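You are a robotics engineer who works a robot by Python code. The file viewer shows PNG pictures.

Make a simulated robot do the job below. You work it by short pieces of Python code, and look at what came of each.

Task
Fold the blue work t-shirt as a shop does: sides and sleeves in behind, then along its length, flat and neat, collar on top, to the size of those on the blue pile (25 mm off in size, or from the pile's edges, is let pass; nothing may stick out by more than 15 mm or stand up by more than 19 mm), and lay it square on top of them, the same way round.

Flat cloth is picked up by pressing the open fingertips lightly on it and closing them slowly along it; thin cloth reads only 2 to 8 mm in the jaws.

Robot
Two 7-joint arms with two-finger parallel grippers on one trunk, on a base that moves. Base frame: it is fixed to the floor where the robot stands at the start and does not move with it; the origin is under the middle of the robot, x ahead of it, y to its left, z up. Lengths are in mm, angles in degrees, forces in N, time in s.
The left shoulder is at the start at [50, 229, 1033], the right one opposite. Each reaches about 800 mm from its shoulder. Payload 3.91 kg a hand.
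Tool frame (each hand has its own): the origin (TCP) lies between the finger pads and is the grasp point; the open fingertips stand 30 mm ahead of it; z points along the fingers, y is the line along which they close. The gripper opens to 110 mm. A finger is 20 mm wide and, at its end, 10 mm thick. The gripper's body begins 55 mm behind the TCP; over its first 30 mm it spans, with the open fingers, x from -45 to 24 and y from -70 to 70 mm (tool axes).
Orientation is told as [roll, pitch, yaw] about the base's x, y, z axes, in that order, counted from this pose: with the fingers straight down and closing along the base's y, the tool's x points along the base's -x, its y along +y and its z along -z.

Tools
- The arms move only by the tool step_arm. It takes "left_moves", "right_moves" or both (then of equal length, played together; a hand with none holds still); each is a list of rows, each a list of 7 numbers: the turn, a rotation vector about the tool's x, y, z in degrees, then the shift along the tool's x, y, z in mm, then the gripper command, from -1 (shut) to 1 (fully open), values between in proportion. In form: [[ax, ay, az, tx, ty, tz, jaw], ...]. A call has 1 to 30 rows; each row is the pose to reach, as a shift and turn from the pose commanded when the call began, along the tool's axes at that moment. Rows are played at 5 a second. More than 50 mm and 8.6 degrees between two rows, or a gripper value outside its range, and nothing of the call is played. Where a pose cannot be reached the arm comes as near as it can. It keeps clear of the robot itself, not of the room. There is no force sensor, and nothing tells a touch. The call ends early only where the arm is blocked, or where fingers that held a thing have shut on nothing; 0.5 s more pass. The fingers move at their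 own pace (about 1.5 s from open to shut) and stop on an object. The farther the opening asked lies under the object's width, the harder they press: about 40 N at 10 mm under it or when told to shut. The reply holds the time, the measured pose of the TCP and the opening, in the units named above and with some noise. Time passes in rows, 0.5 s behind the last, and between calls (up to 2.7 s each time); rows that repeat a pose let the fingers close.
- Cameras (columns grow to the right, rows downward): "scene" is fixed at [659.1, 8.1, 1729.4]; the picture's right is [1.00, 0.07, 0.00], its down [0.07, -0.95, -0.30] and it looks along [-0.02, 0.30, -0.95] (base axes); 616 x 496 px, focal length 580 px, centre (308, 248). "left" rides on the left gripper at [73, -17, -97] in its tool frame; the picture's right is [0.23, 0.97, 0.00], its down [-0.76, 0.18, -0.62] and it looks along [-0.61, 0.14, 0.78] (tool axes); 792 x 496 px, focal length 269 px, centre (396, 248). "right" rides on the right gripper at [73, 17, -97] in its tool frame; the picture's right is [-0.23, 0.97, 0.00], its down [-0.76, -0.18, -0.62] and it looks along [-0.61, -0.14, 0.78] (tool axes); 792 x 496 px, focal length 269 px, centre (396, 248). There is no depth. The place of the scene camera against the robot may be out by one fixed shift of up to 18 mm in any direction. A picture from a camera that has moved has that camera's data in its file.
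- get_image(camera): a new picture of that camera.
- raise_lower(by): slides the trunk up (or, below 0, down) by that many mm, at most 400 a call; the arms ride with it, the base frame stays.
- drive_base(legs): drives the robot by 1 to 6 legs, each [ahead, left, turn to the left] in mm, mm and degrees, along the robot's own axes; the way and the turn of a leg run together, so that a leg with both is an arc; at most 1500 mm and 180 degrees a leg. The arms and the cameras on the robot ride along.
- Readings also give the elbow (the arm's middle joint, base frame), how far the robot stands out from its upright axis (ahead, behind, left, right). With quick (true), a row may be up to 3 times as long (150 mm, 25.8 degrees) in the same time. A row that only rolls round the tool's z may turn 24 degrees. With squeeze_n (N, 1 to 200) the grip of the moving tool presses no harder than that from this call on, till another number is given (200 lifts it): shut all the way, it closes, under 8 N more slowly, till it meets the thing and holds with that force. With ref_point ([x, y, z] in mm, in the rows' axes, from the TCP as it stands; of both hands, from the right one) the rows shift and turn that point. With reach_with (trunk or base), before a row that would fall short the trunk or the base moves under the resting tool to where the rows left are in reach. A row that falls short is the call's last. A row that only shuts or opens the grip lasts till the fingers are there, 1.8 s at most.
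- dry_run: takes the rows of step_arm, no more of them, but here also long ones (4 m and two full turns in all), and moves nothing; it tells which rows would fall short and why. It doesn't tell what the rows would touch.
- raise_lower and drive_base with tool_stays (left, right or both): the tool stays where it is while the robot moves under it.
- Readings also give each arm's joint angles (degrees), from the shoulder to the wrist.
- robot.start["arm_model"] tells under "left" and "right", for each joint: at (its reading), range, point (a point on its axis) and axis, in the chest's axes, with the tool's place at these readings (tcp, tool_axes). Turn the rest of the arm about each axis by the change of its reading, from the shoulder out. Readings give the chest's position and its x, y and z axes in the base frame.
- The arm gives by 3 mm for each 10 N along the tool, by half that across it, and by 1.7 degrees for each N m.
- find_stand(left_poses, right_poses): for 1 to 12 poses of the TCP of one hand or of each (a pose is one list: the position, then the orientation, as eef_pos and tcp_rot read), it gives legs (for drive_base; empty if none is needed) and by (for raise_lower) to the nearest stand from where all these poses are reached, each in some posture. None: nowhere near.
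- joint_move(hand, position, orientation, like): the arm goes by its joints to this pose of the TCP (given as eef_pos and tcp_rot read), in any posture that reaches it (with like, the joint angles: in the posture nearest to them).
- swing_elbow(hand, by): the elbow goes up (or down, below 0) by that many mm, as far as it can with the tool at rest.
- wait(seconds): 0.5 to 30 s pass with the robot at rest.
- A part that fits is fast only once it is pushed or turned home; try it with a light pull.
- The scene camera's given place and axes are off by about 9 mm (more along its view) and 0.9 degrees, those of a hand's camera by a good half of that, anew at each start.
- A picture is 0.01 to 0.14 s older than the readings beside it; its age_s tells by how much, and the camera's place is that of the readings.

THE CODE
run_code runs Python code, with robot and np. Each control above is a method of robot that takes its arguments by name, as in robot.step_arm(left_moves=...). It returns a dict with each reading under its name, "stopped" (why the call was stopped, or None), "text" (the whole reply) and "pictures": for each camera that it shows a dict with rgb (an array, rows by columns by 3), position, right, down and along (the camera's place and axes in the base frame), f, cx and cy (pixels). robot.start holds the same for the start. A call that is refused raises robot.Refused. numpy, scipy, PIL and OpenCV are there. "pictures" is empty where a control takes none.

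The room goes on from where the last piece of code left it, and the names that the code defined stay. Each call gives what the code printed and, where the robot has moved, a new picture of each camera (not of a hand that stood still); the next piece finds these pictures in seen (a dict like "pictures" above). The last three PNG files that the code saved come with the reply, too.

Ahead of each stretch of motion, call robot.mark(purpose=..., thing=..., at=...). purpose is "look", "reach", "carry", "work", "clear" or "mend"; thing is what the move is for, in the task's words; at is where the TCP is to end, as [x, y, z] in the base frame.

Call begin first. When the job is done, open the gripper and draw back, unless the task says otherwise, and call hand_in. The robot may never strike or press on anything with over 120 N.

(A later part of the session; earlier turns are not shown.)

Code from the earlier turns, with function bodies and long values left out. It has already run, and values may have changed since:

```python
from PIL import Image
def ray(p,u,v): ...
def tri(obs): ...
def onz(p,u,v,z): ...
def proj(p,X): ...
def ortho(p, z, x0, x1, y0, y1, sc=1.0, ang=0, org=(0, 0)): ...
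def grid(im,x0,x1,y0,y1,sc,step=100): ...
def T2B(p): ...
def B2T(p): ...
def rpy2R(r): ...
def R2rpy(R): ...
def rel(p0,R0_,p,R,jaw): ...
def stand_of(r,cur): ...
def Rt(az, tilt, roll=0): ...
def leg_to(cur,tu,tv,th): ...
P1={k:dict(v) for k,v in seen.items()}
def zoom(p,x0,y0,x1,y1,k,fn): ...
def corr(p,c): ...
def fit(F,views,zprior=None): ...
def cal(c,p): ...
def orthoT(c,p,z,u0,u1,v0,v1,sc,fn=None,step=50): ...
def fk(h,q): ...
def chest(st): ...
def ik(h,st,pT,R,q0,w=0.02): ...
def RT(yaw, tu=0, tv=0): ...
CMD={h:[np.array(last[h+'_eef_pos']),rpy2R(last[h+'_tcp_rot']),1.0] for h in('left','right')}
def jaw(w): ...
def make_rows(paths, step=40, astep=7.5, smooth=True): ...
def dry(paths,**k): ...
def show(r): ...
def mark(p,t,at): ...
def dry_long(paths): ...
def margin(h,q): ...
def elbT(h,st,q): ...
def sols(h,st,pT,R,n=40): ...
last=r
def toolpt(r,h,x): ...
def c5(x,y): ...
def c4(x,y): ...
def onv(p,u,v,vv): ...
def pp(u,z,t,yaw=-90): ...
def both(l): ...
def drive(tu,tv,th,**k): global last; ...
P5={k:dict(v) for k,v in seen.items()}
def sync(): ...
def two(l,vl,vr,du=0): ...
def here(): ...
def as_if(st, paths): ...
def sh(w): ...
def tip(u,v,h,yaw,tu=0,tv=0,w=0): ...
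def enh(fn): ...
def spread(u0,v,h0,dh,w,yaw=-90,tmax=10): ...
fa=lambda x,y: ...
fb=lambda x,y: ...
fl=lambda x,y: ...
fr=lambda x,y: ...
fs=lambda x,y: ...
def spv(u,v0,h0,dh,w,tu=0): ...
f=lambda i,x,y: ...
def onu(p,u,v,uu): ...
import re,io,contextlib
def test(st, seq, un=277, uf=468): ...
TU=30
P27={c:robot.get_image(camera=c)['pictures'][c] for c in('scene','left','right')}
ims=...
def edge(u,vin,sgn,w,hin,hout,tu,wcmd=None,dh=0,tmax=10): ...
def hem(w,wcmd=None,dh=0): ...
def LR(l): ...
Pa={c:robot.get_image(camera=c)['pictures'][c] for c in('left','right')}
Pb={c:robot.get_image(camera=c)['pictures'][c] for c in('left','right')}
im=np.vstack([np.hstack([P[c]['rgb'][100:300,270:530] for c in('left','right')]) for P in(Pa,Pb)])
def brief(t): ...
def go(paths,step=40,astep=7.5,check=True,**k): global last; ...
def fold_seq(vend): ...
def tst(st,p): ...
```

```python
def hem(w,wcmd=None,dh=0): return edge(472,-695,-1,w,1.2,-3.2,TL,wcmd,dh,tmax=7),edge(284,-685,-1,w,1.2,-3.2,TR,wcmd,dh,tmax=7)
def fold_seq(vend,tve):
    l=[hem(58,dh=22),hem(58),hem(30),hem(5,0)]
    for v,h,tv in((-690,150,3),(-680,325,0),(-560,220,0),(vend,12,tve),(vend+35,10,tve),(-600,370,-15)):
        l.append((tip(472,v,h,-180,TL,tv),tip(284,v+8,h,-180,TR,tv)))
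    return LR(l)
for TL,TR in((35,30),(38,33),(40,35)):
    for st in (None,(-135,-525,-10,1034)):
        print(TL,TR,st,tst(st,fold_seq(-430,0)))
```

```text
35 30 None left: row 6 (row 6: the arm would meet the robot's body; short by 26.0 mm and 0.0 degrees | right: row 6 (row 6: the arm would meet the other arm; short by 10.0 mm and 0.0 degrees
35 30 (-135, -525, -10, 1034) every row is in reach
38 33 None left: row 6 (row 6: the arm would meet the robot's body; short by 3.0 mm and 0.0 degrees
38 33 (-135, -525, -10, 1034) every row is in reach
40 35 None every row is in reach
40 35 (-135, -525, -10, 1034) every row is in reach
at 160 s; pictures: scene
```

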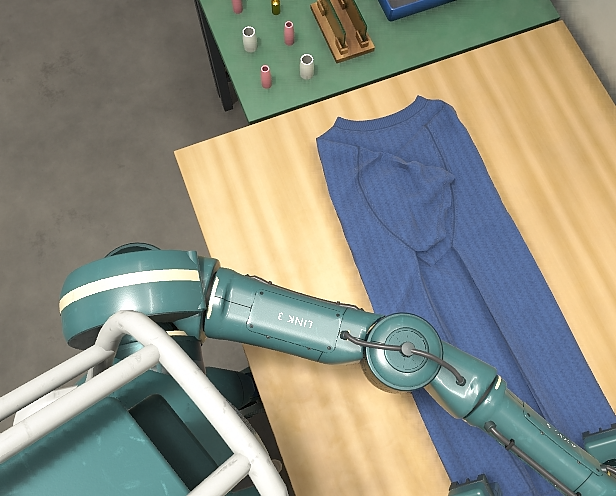

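```python
TL,TR=40,35
mark('reach','blue work t-shirt, hem corners',hem(58)[0][0])
r=go(LR([hem(25,30,dh=24),hem(48,58,dh=22),hem(58,dh=15),hem(58,dh=7),hem(58)]),astep=5)
Pa={c:robot.get_image(camera=c)['pictures'][c] for c in('left','right')}
def pair(*Ps,fn='a.png'):
    im=np.vstack([np.hstack([P[c]['rgb'][100:300,270:530] for c in('left','right')]) for P in Ps])
    Image.fromarray(im).resize((im.shape[1]*3,im.shape[0]*3),Image.BICUBIC).save(fn);enh(fn)
pair(Pa)
```

```text
left T [ 453.1 -725.9  833.3] err [ 0.3 -0.1  1.7] rot [-4.8, 40.2, -156.6] w 58.0 q [85.5, -19.7, -96.1, 39.9, 50.5, -75.8, -102.8] elb [ 208.5 -465.2 1010.2]
right T [ 266.2 -715.4  833.4] err [-0.6  0.4  0.9] rot [-4.4, 35.4, -156.1] w 58.2 q [113.0, 42.9, -125.7, 131.0, -129.8, 56.0, 93.4] elb [  58.2 -981.1 1117.1]
t 161.7 stopped None base [-138.9 -514.9   15.1] chest [-139.2 -512.9 1034.4] [650.0, 300.0, 300.0, 500.0]
at 162 s; pictures: scene, right, left, a.png
```

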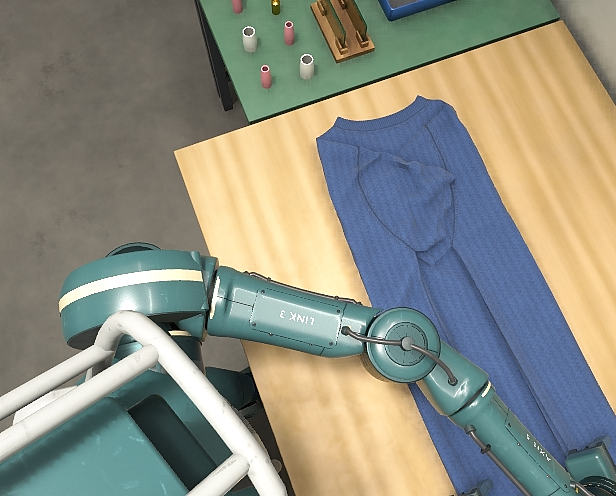

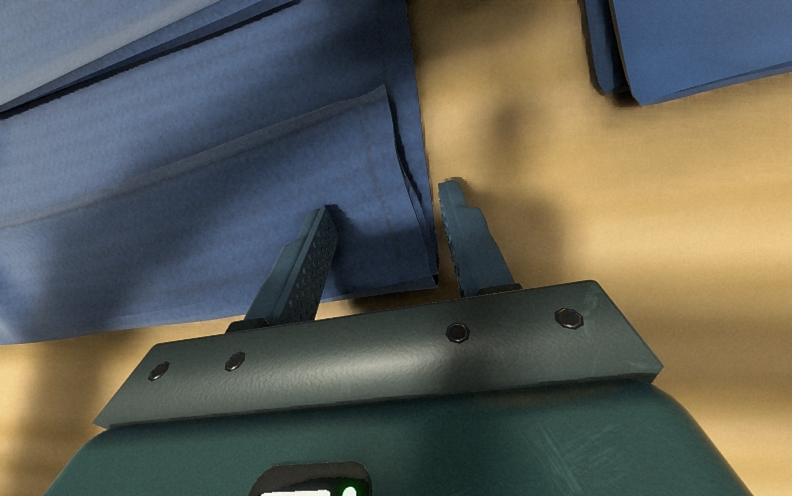

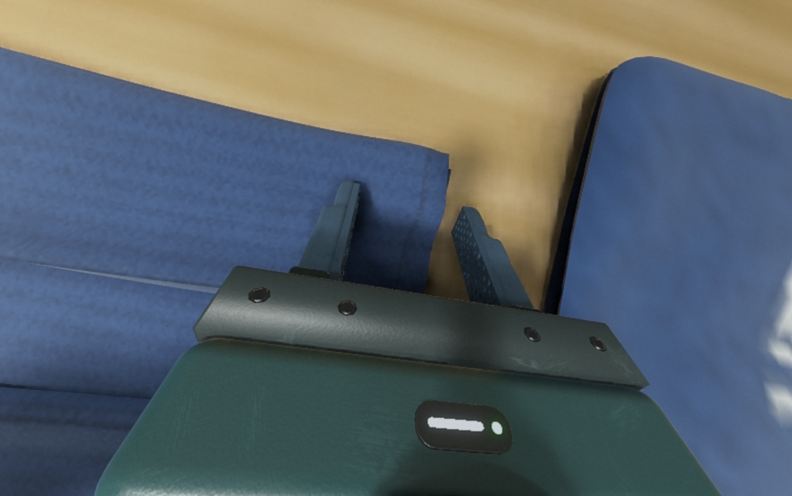

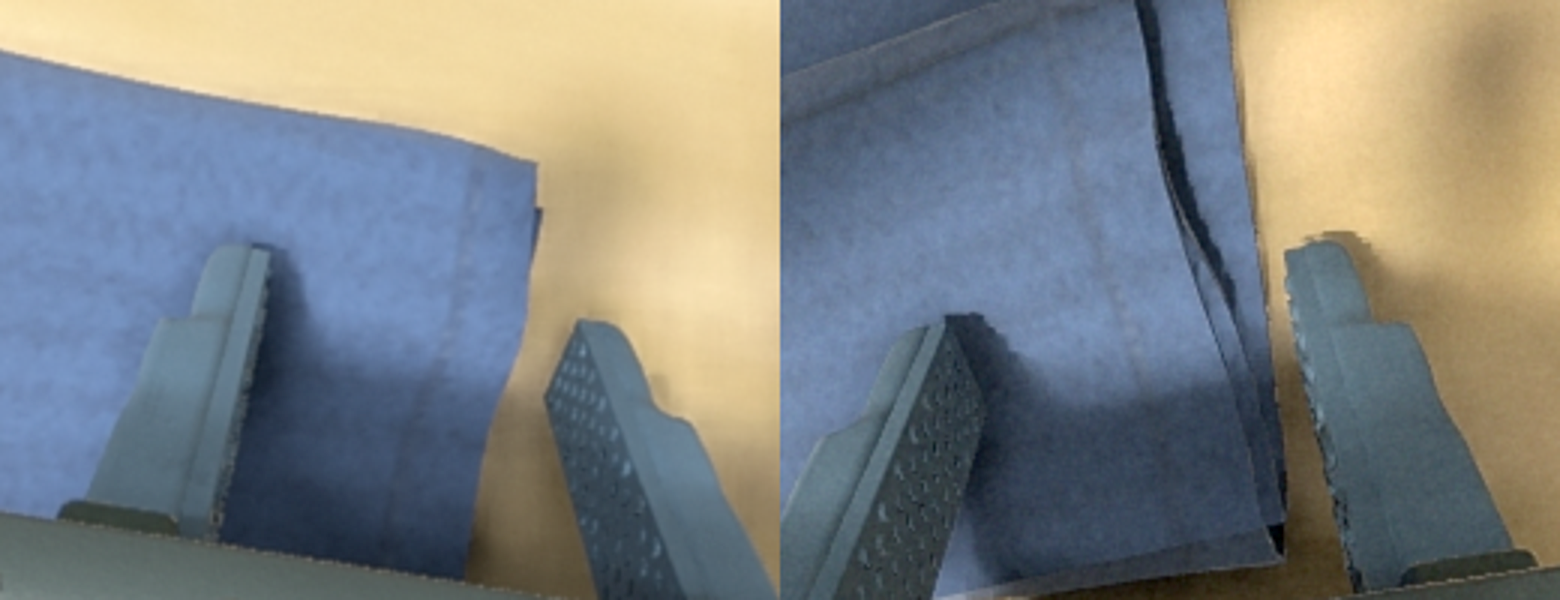

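```python
P={c:robot.get_image(camera=c)['pictures'][c] for c in ('scene','left','right')}
from PIL import Image
for c in P: Image.fromarray(P[c]['rgb']).save(f'/tmp/{c}_now.png')
print(here())
```

```text
(np.float64(-139.21369816808382), np.float64(-512.922602584801), -9.9, np.float64(1034.4))
at 162 s; pictures: scene_now.png, left_now.png, right_now.png
```

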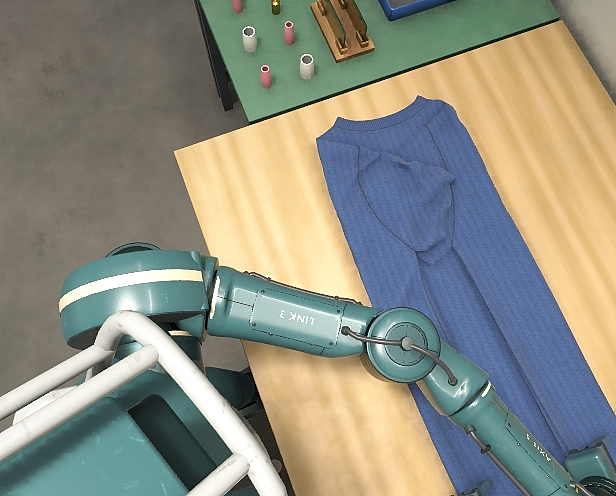

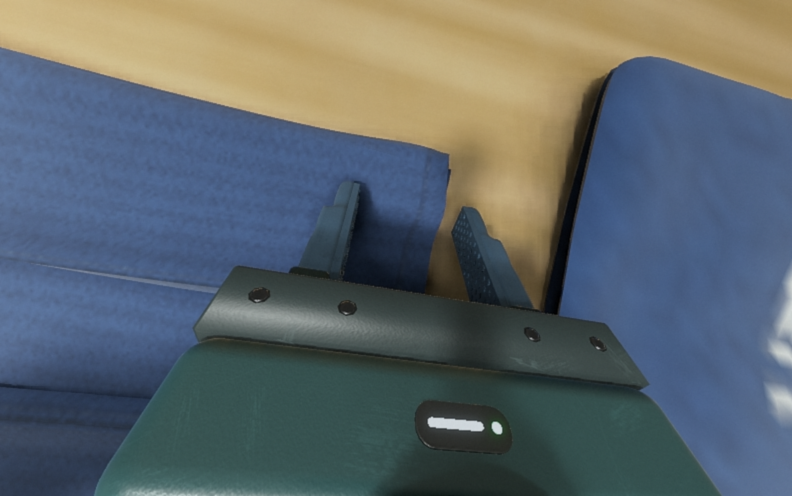

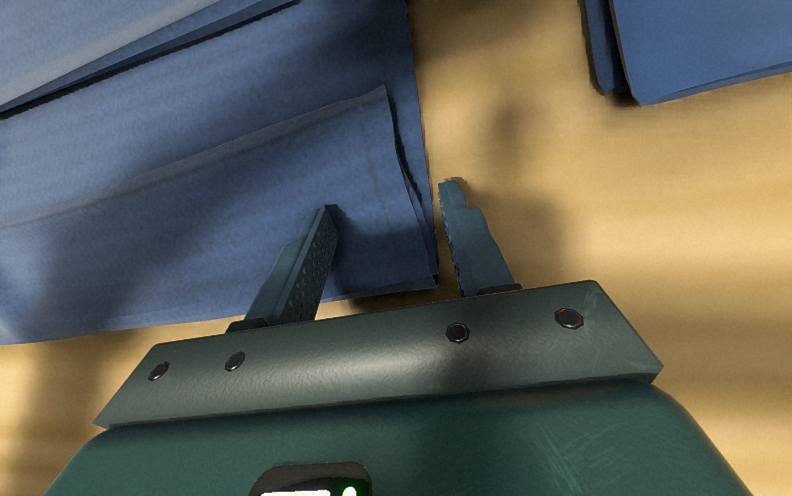

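```python
mark('work','blue work t-shirt: pinch the hem corners',hem(5,0)[0][0])
def hem2(w,wcmd=None): 
    return hem(w,wcmd,dh=-0.4)[0],hem(w,wcmd,dh=-1.2)[1]
r=go(LR([hem2(w) for w in (53,48,43,38,33,28,23,18,14)]+[hem2(7,0),hem2(5,0)]))
print(r['text'])
```

```text
left T [ 452.  -702.7  834.1] err [-0.8 -1.9  3.1] rot [-8.6, 40.1, -158.3] w 6.6 q [86.1, -15.6, -96.8, 46.7, 50.0, -79.8, -101.6] elb [ 220.5 -446.6 1011.9]
right T [ 266.7 -691.4  833.8] err [-0.1 -0.5  2.7] rot [-7.9, 35.3, -157.2] w 6.8 q [111.7, 40.0, -124.0, 130.5, -130.1, 54.8, 96.5] elb [  70.9 -970.6 1116.2]
t 164.4 stopped None base [-138.9 -514.9   15.1] chest [-139.4 -513.1 1034.5] [640.0, 300.0, 300.0, 490.0]
t: 164.4
left_eef_pos: [1103.1, 5.7, 834.1]
left_tcp_rot: [-8.6, 40.1, -158.3]
left_width: 6.6
left_joint angles: [86.1, -15.6, -96.8, 46.7, 50.0, -79.8, -101.6]
left_elbow: [785.1, 140.0, 1011.9]
right_eef_pos: [930.4, -62.3, 833.8]
right_tcp_rot: [-7.9, 35.3, -157.2]
right_width: 6.8
right_joint angles: [111.7, 40.0, -124.0, 130.5, -130.1, 54.8, 96.5]
right_elbow: [871.0, -398.1, 1116.2]
left joints allow a turn about the tool's z of: [70.0, -290.0]
right joints allow a turn about the tool's z of: [140.0, -10.0]
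trunk travel left (down, up): [-253.0, 250.0]
robot x, y, heading: [488.2, -73.8, 15.1]
stands out: [640.0, 300.0, 300.0, 490.0]
chest position: [487.0, -72.3, 1034.5]
chest axes: [[0.965, 0.2621, 0.0009], [-0.2621, 0.965, 0.0001], [-0.0009, -0.0003, 1.0]]
at 164 s; pictures: scene, right, left
```

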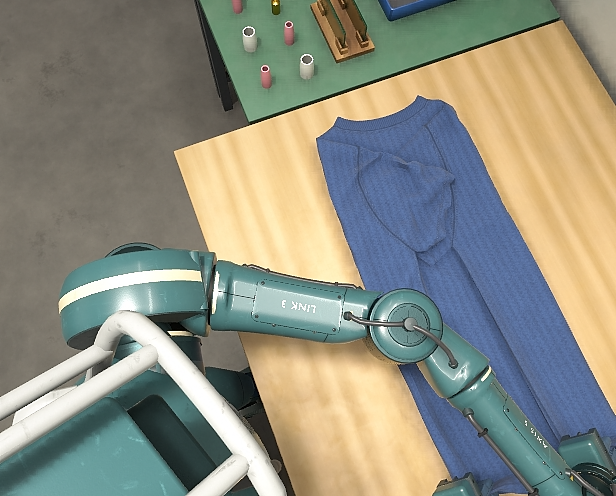

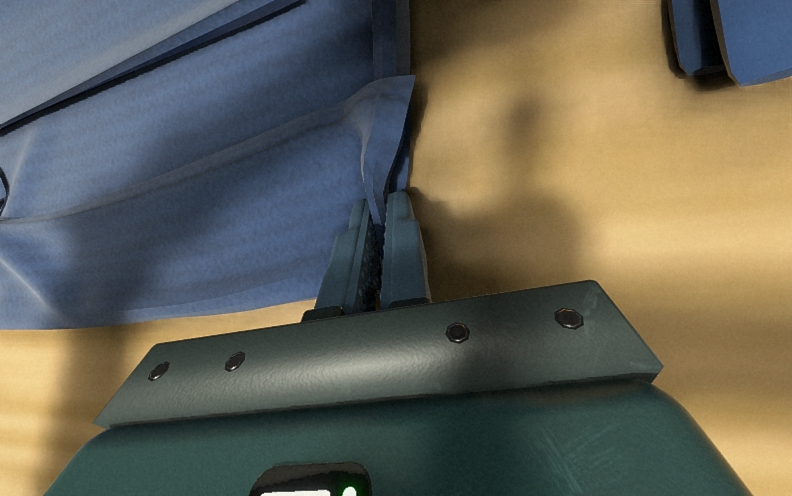

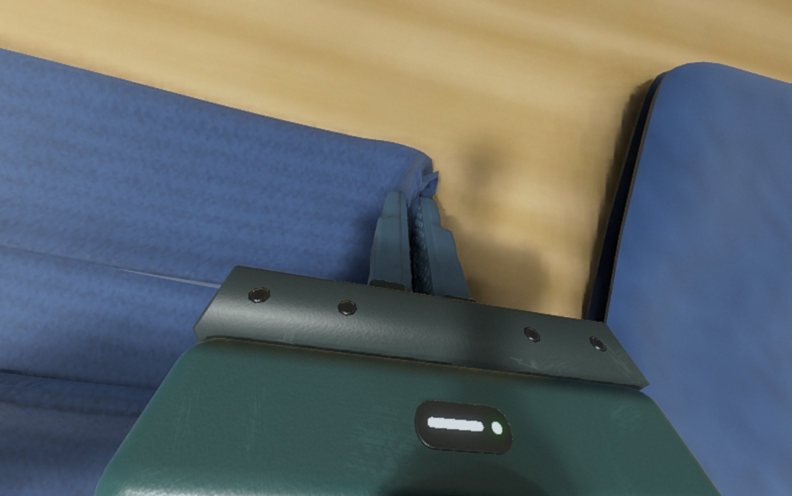

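```python
def hp(v,h,tv,w=0,du=0,dv=8): return (tip(472+du,v,h,-180,TL,tv,w),tip(284+du,v+dv,h,-180,TR,tv,w))
mark('work','blue work t-shirt: fold the hem over to the collar',hp(-690,130,3)[0][0])
r=go(LR([hp(-696,25,6),hp(-690,130,3)]),step=25)
```

```text
left T [ 453.4 -691.4  956.5] err [0.7 0.1 0.4] rot [-3.8, 40.1, -156.4] w 6.0 q [97.1, -9.9, -87.2, 54.5, 55.3, -87.1, -106.3] elb [ 232.3 -419.2 1072. ]
right T [ 265.9 -683.6  958. ] err [-0.9 -0.2  0.3] rot [-3.6, 34.9, -155.9] w 6.0 q [129.5, 39.0, -114.7, 128.5, -100.3, 62.2, 82.9] elb [  37.6 -959.4 1188.1]
t 166.1 stopped None base [-138.9 -514.9   15.1] chest [-138.7 -513.  1033.7] [640.0, 300.0, 300.0, 480.0]
at 166 s; pictures: scene, right, left
```

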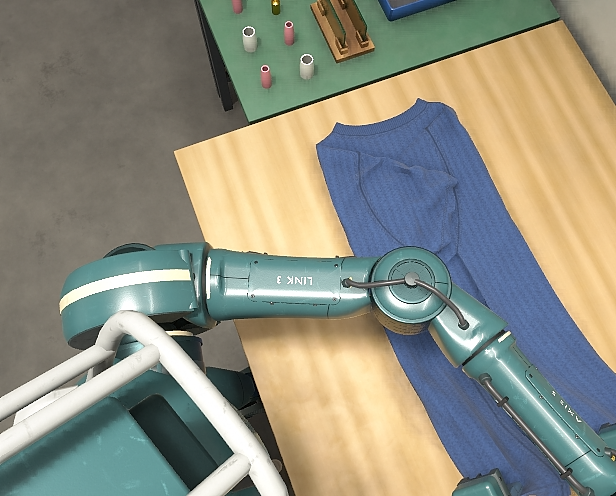

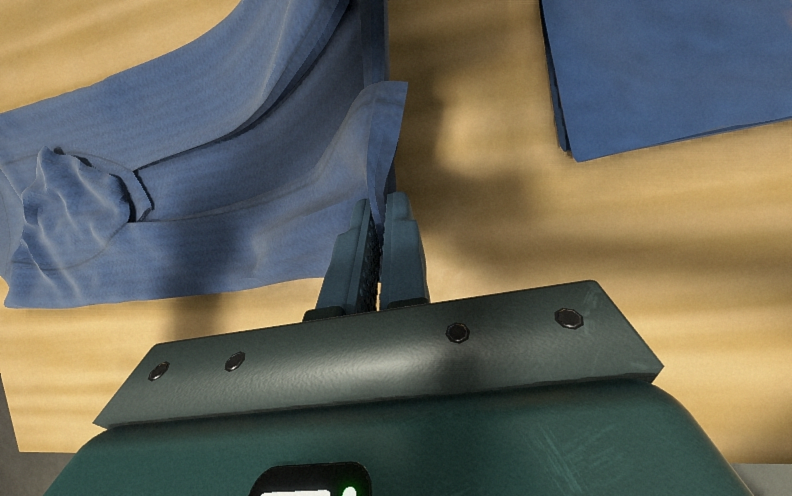

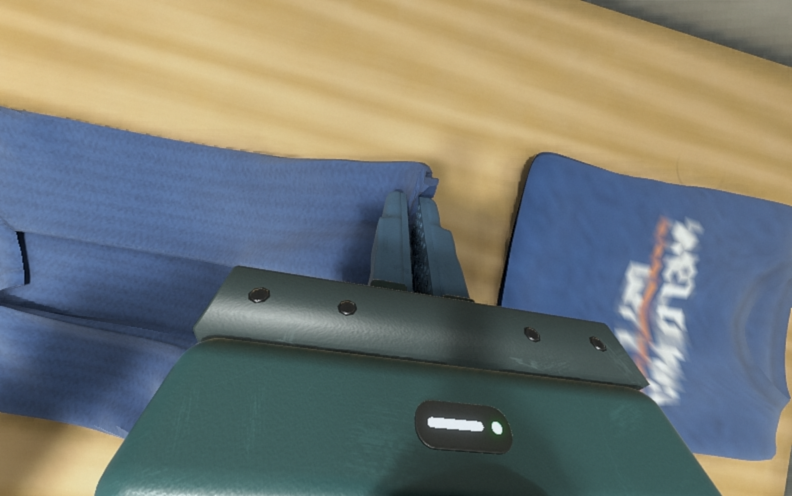

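```python
for v,h in((-830,325),(-790,360),(-760,400),(-710,450)):
    print(v,h,tst(None,LR([hp((v-690)/2,(h+130)/2,0),hp(v,h,0),hp(-600,290,0),hp(-480,140,0),hp(-430,12,0)])))
im=orthoT('scene',seen['scene'],806,150,600,-760,0,1.2,'/tmp/o.png')
```

```text
-830 325 left: row 1, 2, 3 (row 1: joint 2 at its end; short by 43.0 mm and 1.0 degrees
-790 360 left: row 1, 2, 3 (row 1: joint 2 at its end; short by 25.0 mm and 0.0 degrees | right: row 3 (row 3: the arm would meet the other arm; short by 113.0 mm and 0.0 degrees
-760 400 left: row 1, 2, 3 (row 1: joint 2 at its end; short by 12.0 mm and 0.0 degrees | right: row 3 (row 3: the arm would meet the other arm; short by 158.0 mm and 0.0 degrees
-710 450 left: row 2, 3 (row 2: the arm would meet the robot's body; short by 152.0 mm and 0.0 degrees | right: row 2, 3 (row 2: the arm would meet the other arm; short by 127.0 mm and 0.0 degrees
at 167 s; pictures: scene, o.png
```

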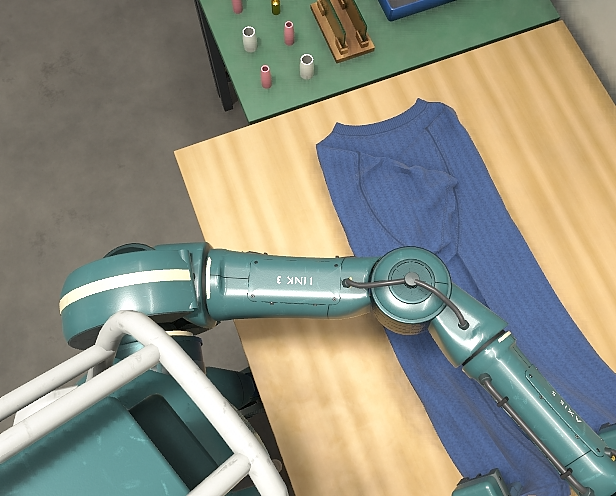

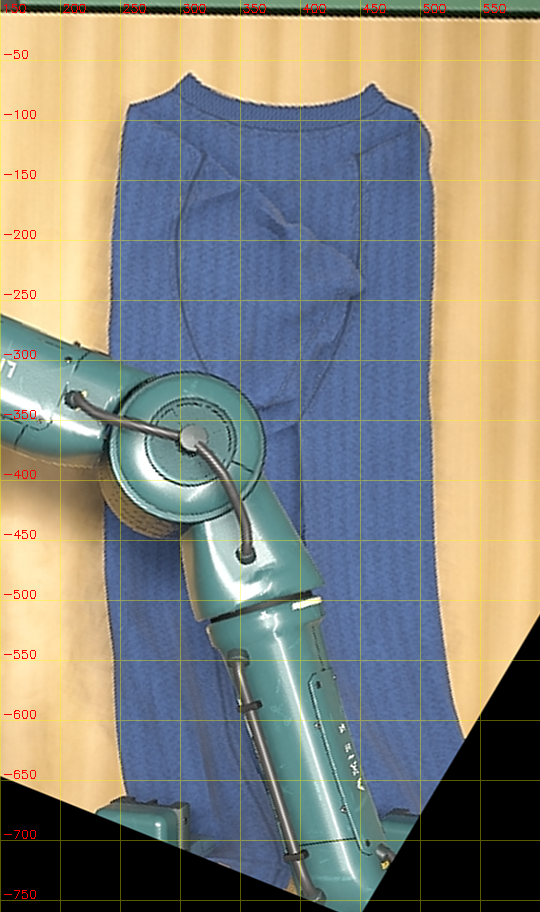

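```python
for v,h,tv in((-850,300,-30),(-830,325,-25),(-800,325,-20),(-790,360,-25),(-760,400,-25),(-750,325,-10),(-720,325,-5)):
    print(v,h,tv,tst(None,LR([hp((v-690)/2,(h+130)/2,tv/2),hp(v,h,tv),hp(-690,290,-5),hp(-560,150,0),hp(-430,12,0)])))
```

```text
-850 300 -30 left: row 2, 3 (row 2: joint 2 at its end; short by 73.0 mm and 10.0 degrees
-830 325 -25 left: row 2, 3 (row 2: joint 2 at its end; short by 84.0 mm and 9.0 degrees
-800 325 -20 left: row 2, 3 (row 2: the arm would meet the robot's body; short by 67.0 mm and 6.0 degrees
-790 360 -25 left: row 2, 3 (row 2: the arm would meet the robot's body; short by 55.0 mm and 5.0 degrees
-760 400 -25 left: row 2, 3 (row 2: the arm would meet the robot's body; short by 51.0 mm and 5.0 degrees
-750 325 -10 left: row 2 (row 2: joint 2 at its end; short by 44.0 mm and 2.0 degrees
-720 325 -5 left: row 2 (row 2: the arm would meet the robot's body; short by 26.0 mm and 1.0 degrees
at 167 s; pictures: scene
```

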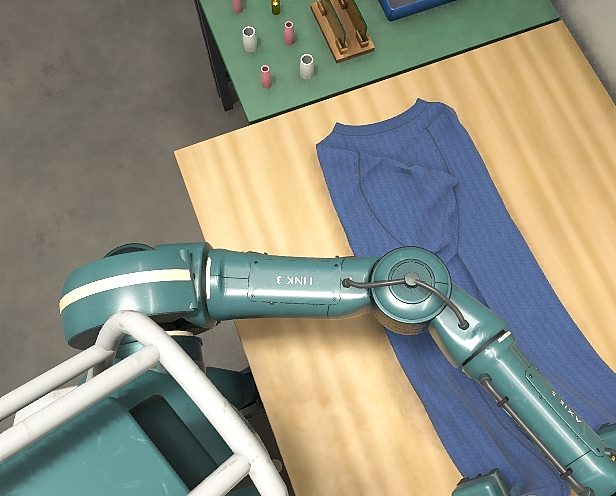

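```python
p=LR([hp(-685,230,1),hp(-660,320,0)])
print(tst(None,p))
mark('work','blue work t-shirt: fold the hem over to the collar',hp(-660,320,0)[0][0])
r=go(p,step=25)
s=robot.get_image(camera='scene')['pictures']['scene']
im=orthoT('scene',s,806,150,600,-760,0,1.2,'/tmp/o.png')
```

```text
every row is in reach
left T [ 453.2 -660.5 1147.1] err [ 0.5 -0.5  0.9] rot [-0.3, 40.1, -155.0] w 6.0 q [114.8, -11.7, -74.6, 39.1, 62.3, -94.9, -123.9] elb [ 202.1 -422.5 1164. ]
right T [ 265.9 -651.3 1147.8] err [-0.9  0.7  0. ] rot [0.2, 35.1, -154.9] w 6.0 q [144.3, 29.8, -100.5, 104.8, -72.1, 80.1, 64.4] elb [  11.9 -910.9 1258.2]
t 168.9 stopped None base [-139.  -514.9   15.1] chest [-138.7 -513.  1033.6] [640.0, 300.0, 300.0, 430.0]
at 170 s; pictures: scene, right, left, o.png
```

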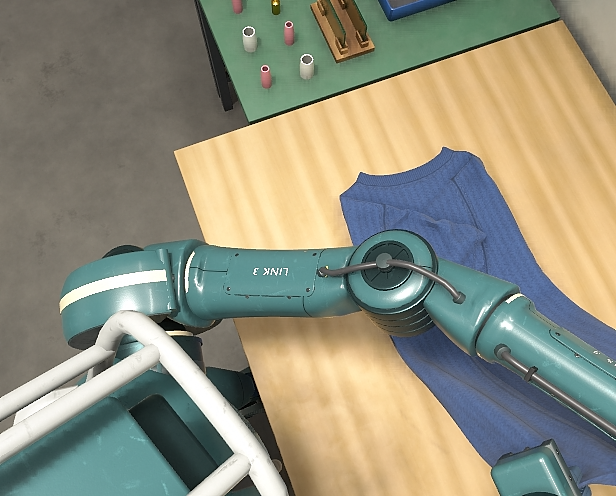

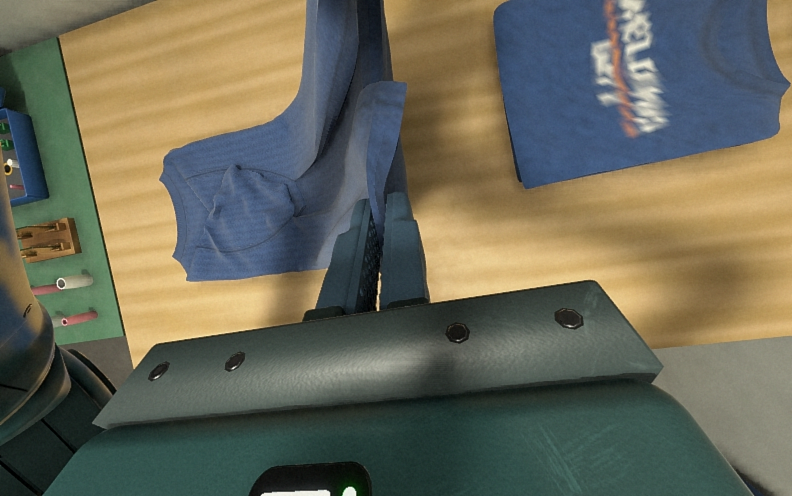

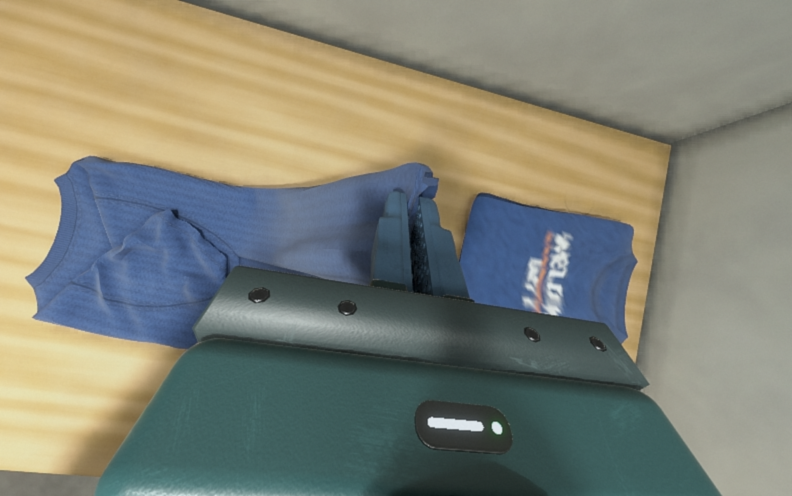

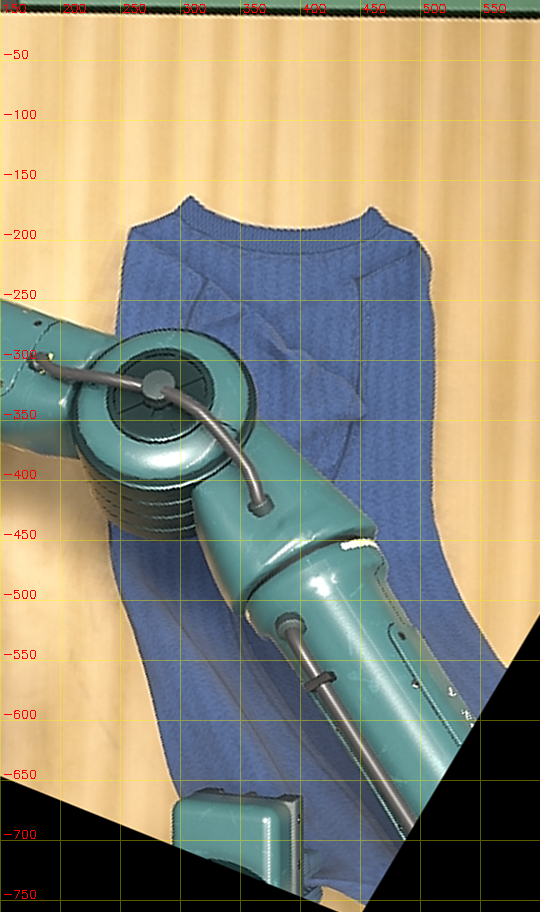

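```python
st=(-139,-278,-10,1034)
print(here())
def arc(vend): return [hp(-370,222,0,du=4),hp(-300,150,0,du=7,dv=7),hp(-250,70,0,du=9,dv=6),hp(vend,14,0,du=9,dv=6)]
print(tst(st,LR([hp(-420,262,0)]+arc(-222))))
print(tst(None,LR([hp(-655,262,0)])))
```

```text
(np.float64(-138.67602062221732), np.float64(-512.952650158264), -9.9, np.float64(1033.6))
every row is in reach
every row is in reach
at 170 s; pictures: scene
```

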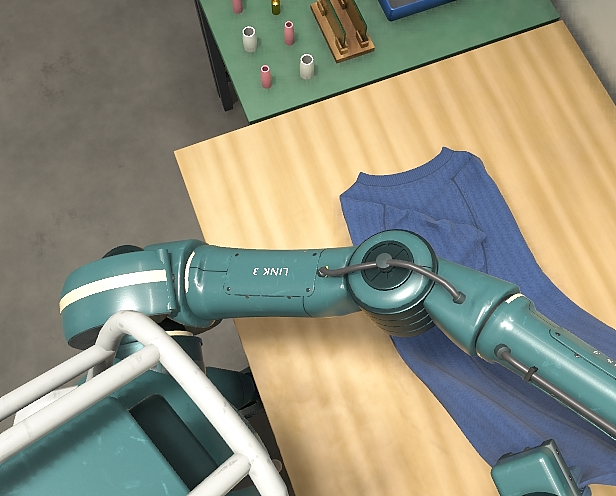

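```python
mark('work','blue work t-shirt: fold the hem over to the collar',hp(-420,262,0)[0][0])
r=go(LR([hp(-655,262,0)]),step=30)
r=drive(-139,-280,-10); sync()
print(B2T(CMD['left'][0]),B2T(CMD['right'][0]),here())
s=robot.get_image(camera='scene')['pictures']['scene']
im=orthoT('scene',s,806,150,600,-760,0,1.2,'/tmp/o.png')
```

```text
left T [ 452.8 -655.2 1088.5] err [ 0.1 -0.2  0.3] rot [-0.4, 40.1, -155.0] w 6.0 q [108.9, -5.2, -78.8, 53.9, 62.1, -93.6, -115.0] elb [ 226.1 -391.9 1136. ]
right T [ 265.6 -646.9 1089. ] err [-1.2  0.1 -0.8] rot [0.1, 35.2, -155.0] w 6.0 q [140.7, 30.5, -103.4, 113.4, -78.3, 74.6, 72.0] elb [  23.2 -916.3 1243.9]
t 170.5 stopped None base [-139.  -514.9   15.1] chest [-138.6 -513.1 1033. ] [640.0, 300.0, 300.0, 430.0]
left T [ 453.  -418.7 1088.6] err [-1.1 -5.3  0.4] rot [0.1, 39.9, -154.8] w 6.0 q [108.8, -5.1, -78.5, 54.0, 62.3, -93.5, -115.0] elb [ 226.4 -154.8 1136.1]
right T [ 265.8 -409.9 1089.1] err [-2.3 -3.2 -0.7] rot [0.1, 35.1, -155.0] w 6.0 q [140.8, 30.5, -103.3, 113.3, -78.3, 74.6, 71.9] elb [  23.7 -679.4 1244.9]
t 173.5 stopped None base [-138.6 -277.4   15.5] chest [-138.7 -276.2 1033. ] [640.0, 300.0, 300.0, 430.0]
[ 453.  -418.7 1088.6] [ 265.8 -409.9 1089.1] (np.float64(-138.70355113503194), np.float64(-276.1549110599549), -9.5, np.float64(1033.0))
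at 174 s; pictures: scene, right, left, o.png
```

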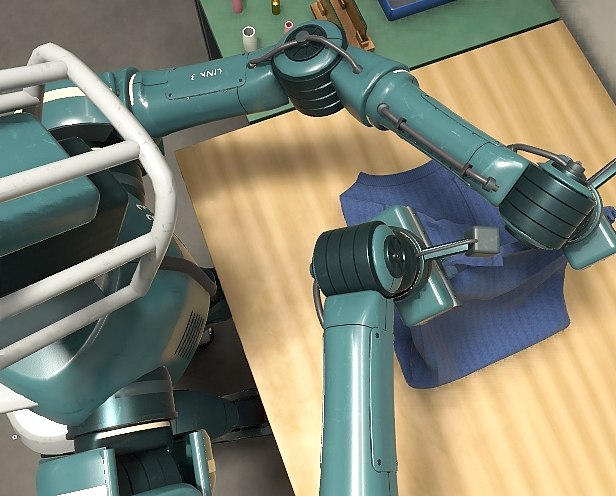

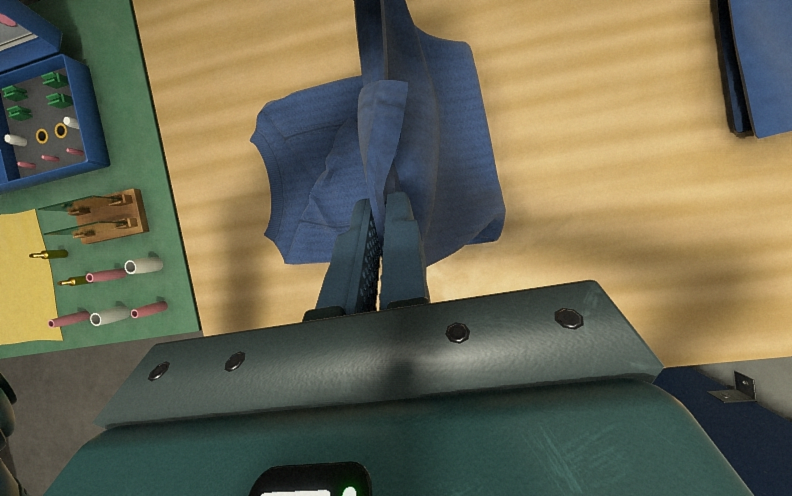

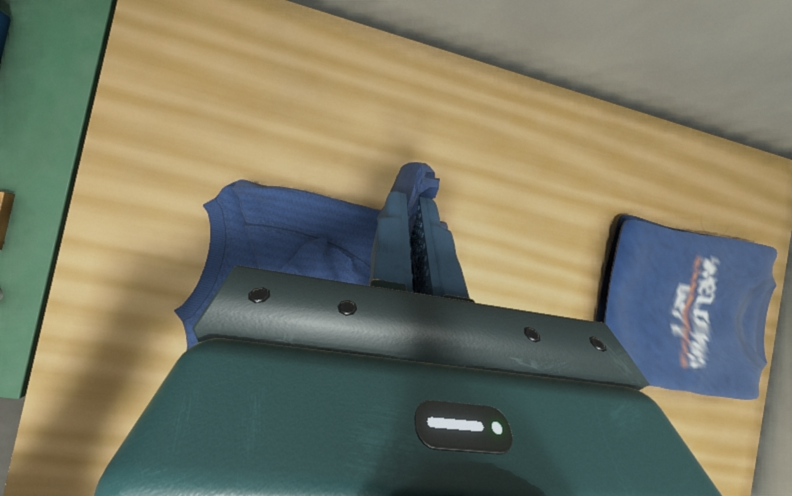

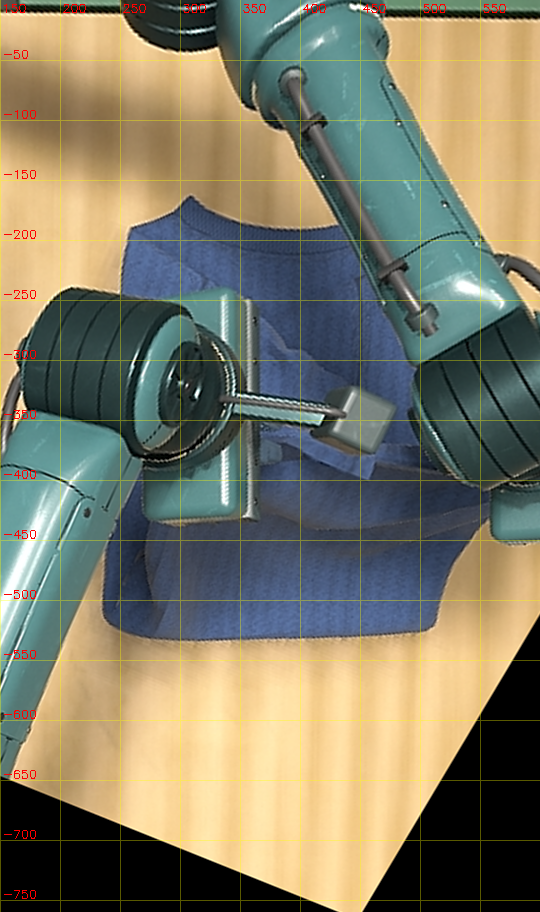

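```python
p=LR([hp(-370,218,0,du=4),hp(-305,145,0,du=7,dv=7),hp(-255,62,0,du=9,dv=6)])
mark('work','blue work t-shirt: fold the hem over to the collar',hp(-255,62,0,du=9)[0][0])
r=go(p,step=25)
s=robot.get_image(camera='scene')['pictures']['scene']
im=orthoT('scene',s,812,150,600,-600,-100,1.6,'/tmp/o.png')
```

```text
left T [ 461.3 -254.1  888.5] err [-0.4  0.9  0.3] rot [0.1, 39.6, -154.8] w 6.0 q [87.7, 30.3, -86.8, 96.3, 49.7, -82.9, -102.3] elb [ 246.9   31.1 1023.1]
right T [ 275.8 -249.7  889.9] err [ 0.  -0.7  0.1] rot [0.2, 35.2, -155.0] w 6.0 q [123.8, -5.5, -113.9, 107.3, -101.1, 62.8, 107.8] elb [ 136.1 -506.6 1196.8]
t 177.7 stopped None base [-138.6 -277.2   15.5] chest [-138.6 -275.7 1033.1] [620.0, 300.0, 430.0, 300.0]
at 178 s; pictures: scene, right, left, o.png
```

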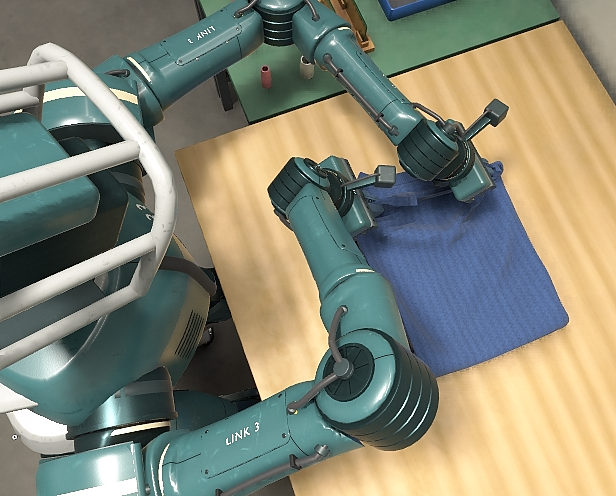

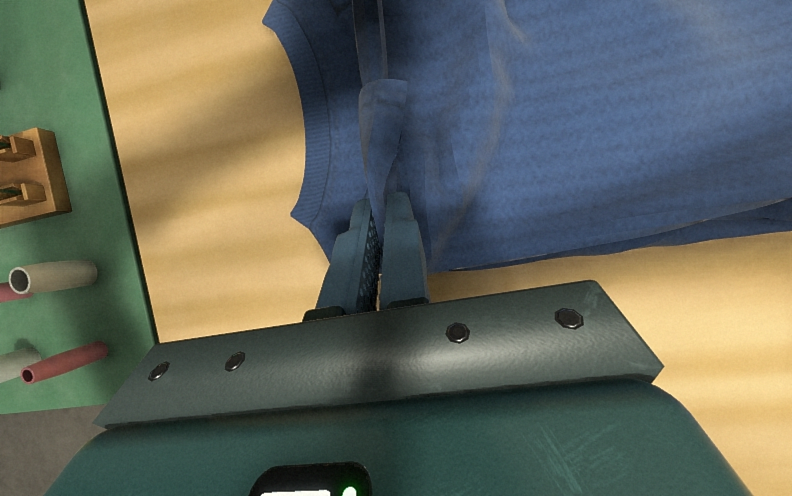

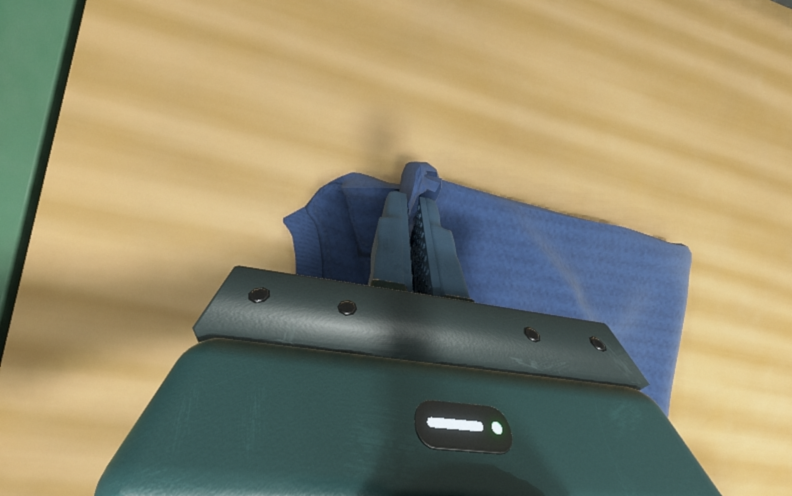

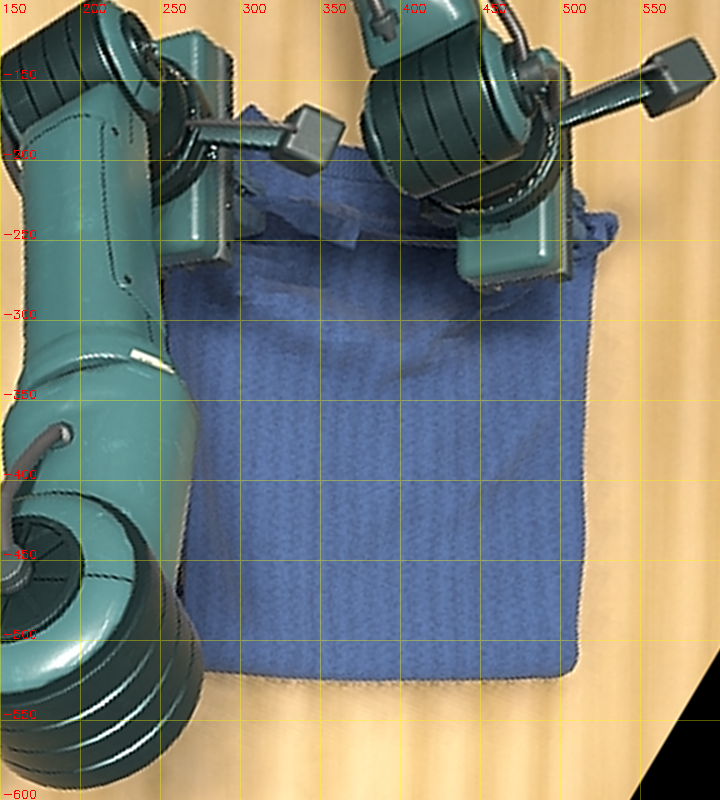

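```python
P={c:robot.get_image(camera=c)['pictures'][c] for c in ('scene','left','right')}
zoom(P['right'],280,0,520,300,3,'/tmp/a.png')
zoom(P['left'],320,120,520,290,4,'/tmp/b.png')
zoom(P['scene'],330,130,530,260,4,'/tmp/c.png')
```

```text
at 180 s; pictures: a.png, b.png, c.png
```

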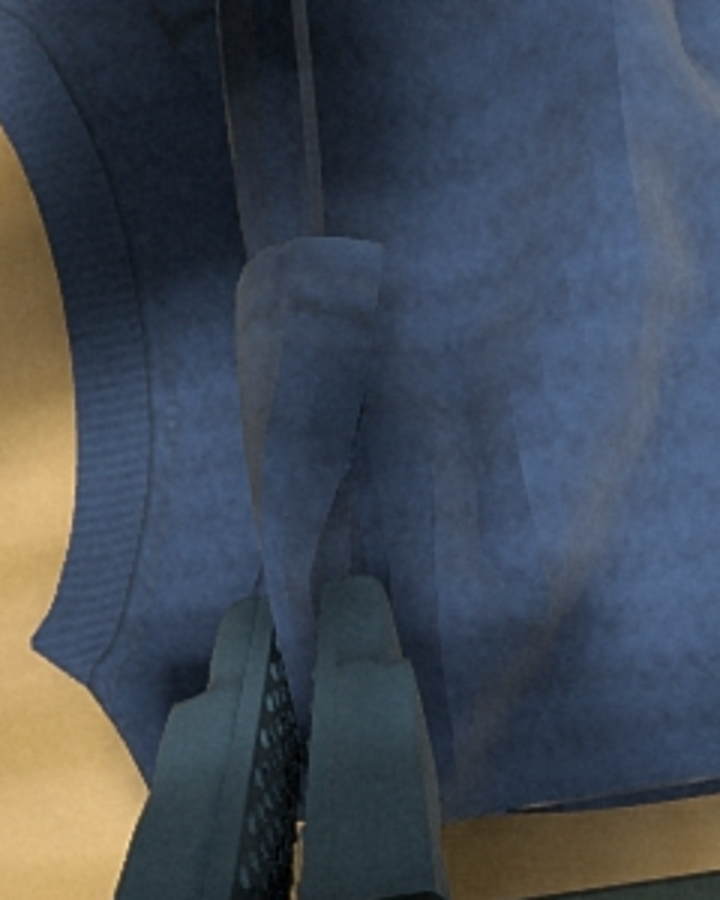

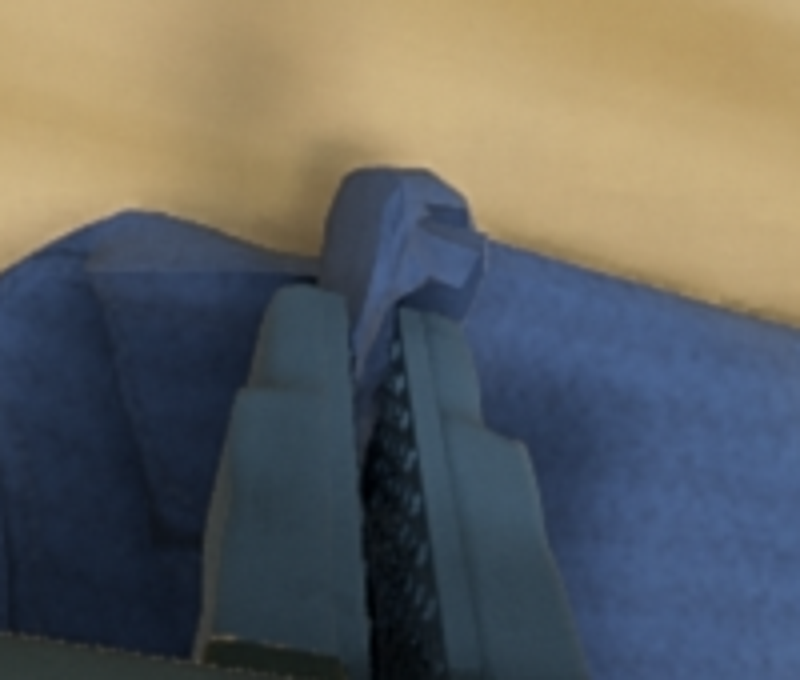

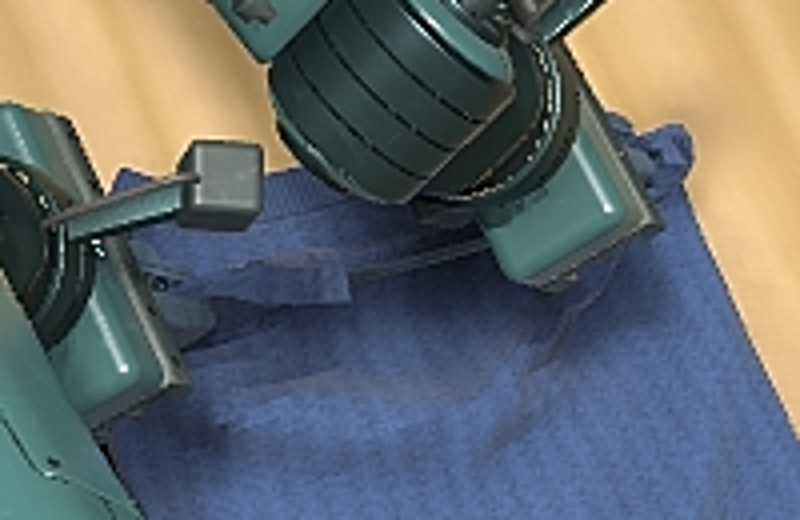

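```python
sc=cal('scene',P['scene']);rc=cal('right',P['right'])
for nm,a,b in (('white top',(307,58),(20,280)),('white base',(306,76),(95,274)),('pink top',(266,67),(27,375)),('holder corner',(374,48),(50,128))):
    x,e=tri([(sc,*a),(rc,*b)]);print(nm,B2T(x).round(0),e)
zoom(P['right'],0,100,200,420,3,'/tmp/a.png')
```

```text
white top [303.  59. 837.] [2.6, 2.6]
white base [299.  55. 792.] [2.9, 2.9]
pink top [228.  66. 842.] [2.0, 2.0]
holder corner [437.  57. 799.] [4.1, 4.1]
at 180 s; pictures: a.png
```

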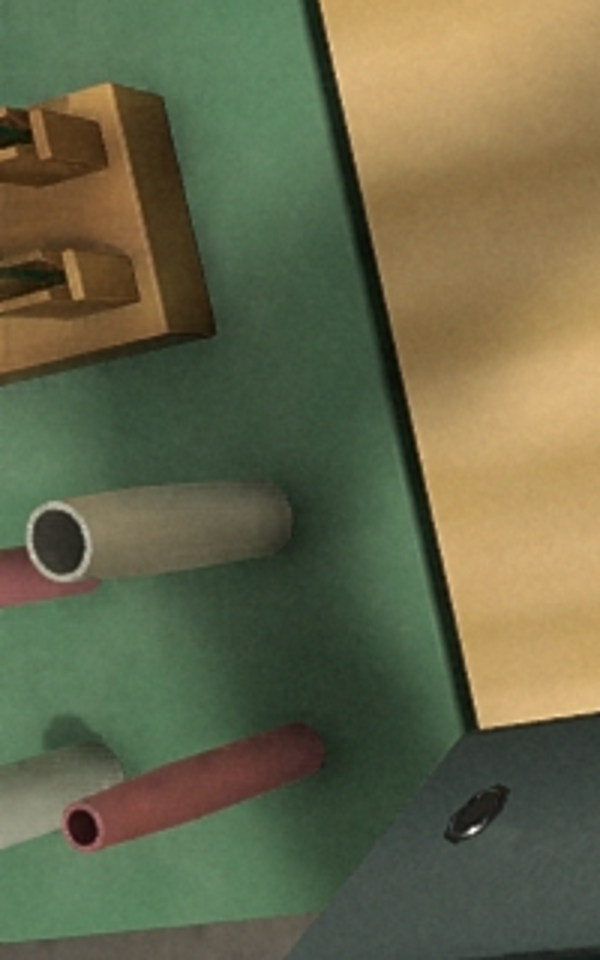

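```python
p=LR([hp(-236,40,0,du=9,dv=6),hp(-222,23,0,du=9,dv=6)])
mark('work','blue work t-shirt: fold the hem over to the collar',hp(-222,23,0,du=9)[0][0])
r=go(p,step=18)
s=robot.get_image(camera='scene')['pictures']['scene']
im=orthoT('scene',s,812,150,600,-600,-100,1.6,'/tmp/o.png')
```

```text
left T [ 461.1 -221.6  850.1] err [-0.6  0.4  0.9] rot [0.2, 39.7, -154.7] w 6.0 q [83.8, 35.9, -88.6, 99.5, 46.0, -78.5, -101.8] elb [ 236.1   60.4 1005.1]
right T [ 275.4 -216.3  851.4] err [-0.4 -0.3  0.6] rot [0.2, 35.2, -155.1] w 6.2 q [118.8, -13.3, -115.9, 101.5, -104.2, 62.7, 111.6] elb [ 147.9 -467.9 1168.9]
t 181.2 stopped None base [-138.6 -277.2   15.5] chest [-138.7 -275.8 1033.1] [610.0, 300.0, 450.0, 300.0]
at 181 s; pictures: scene, right, left, o.png
```

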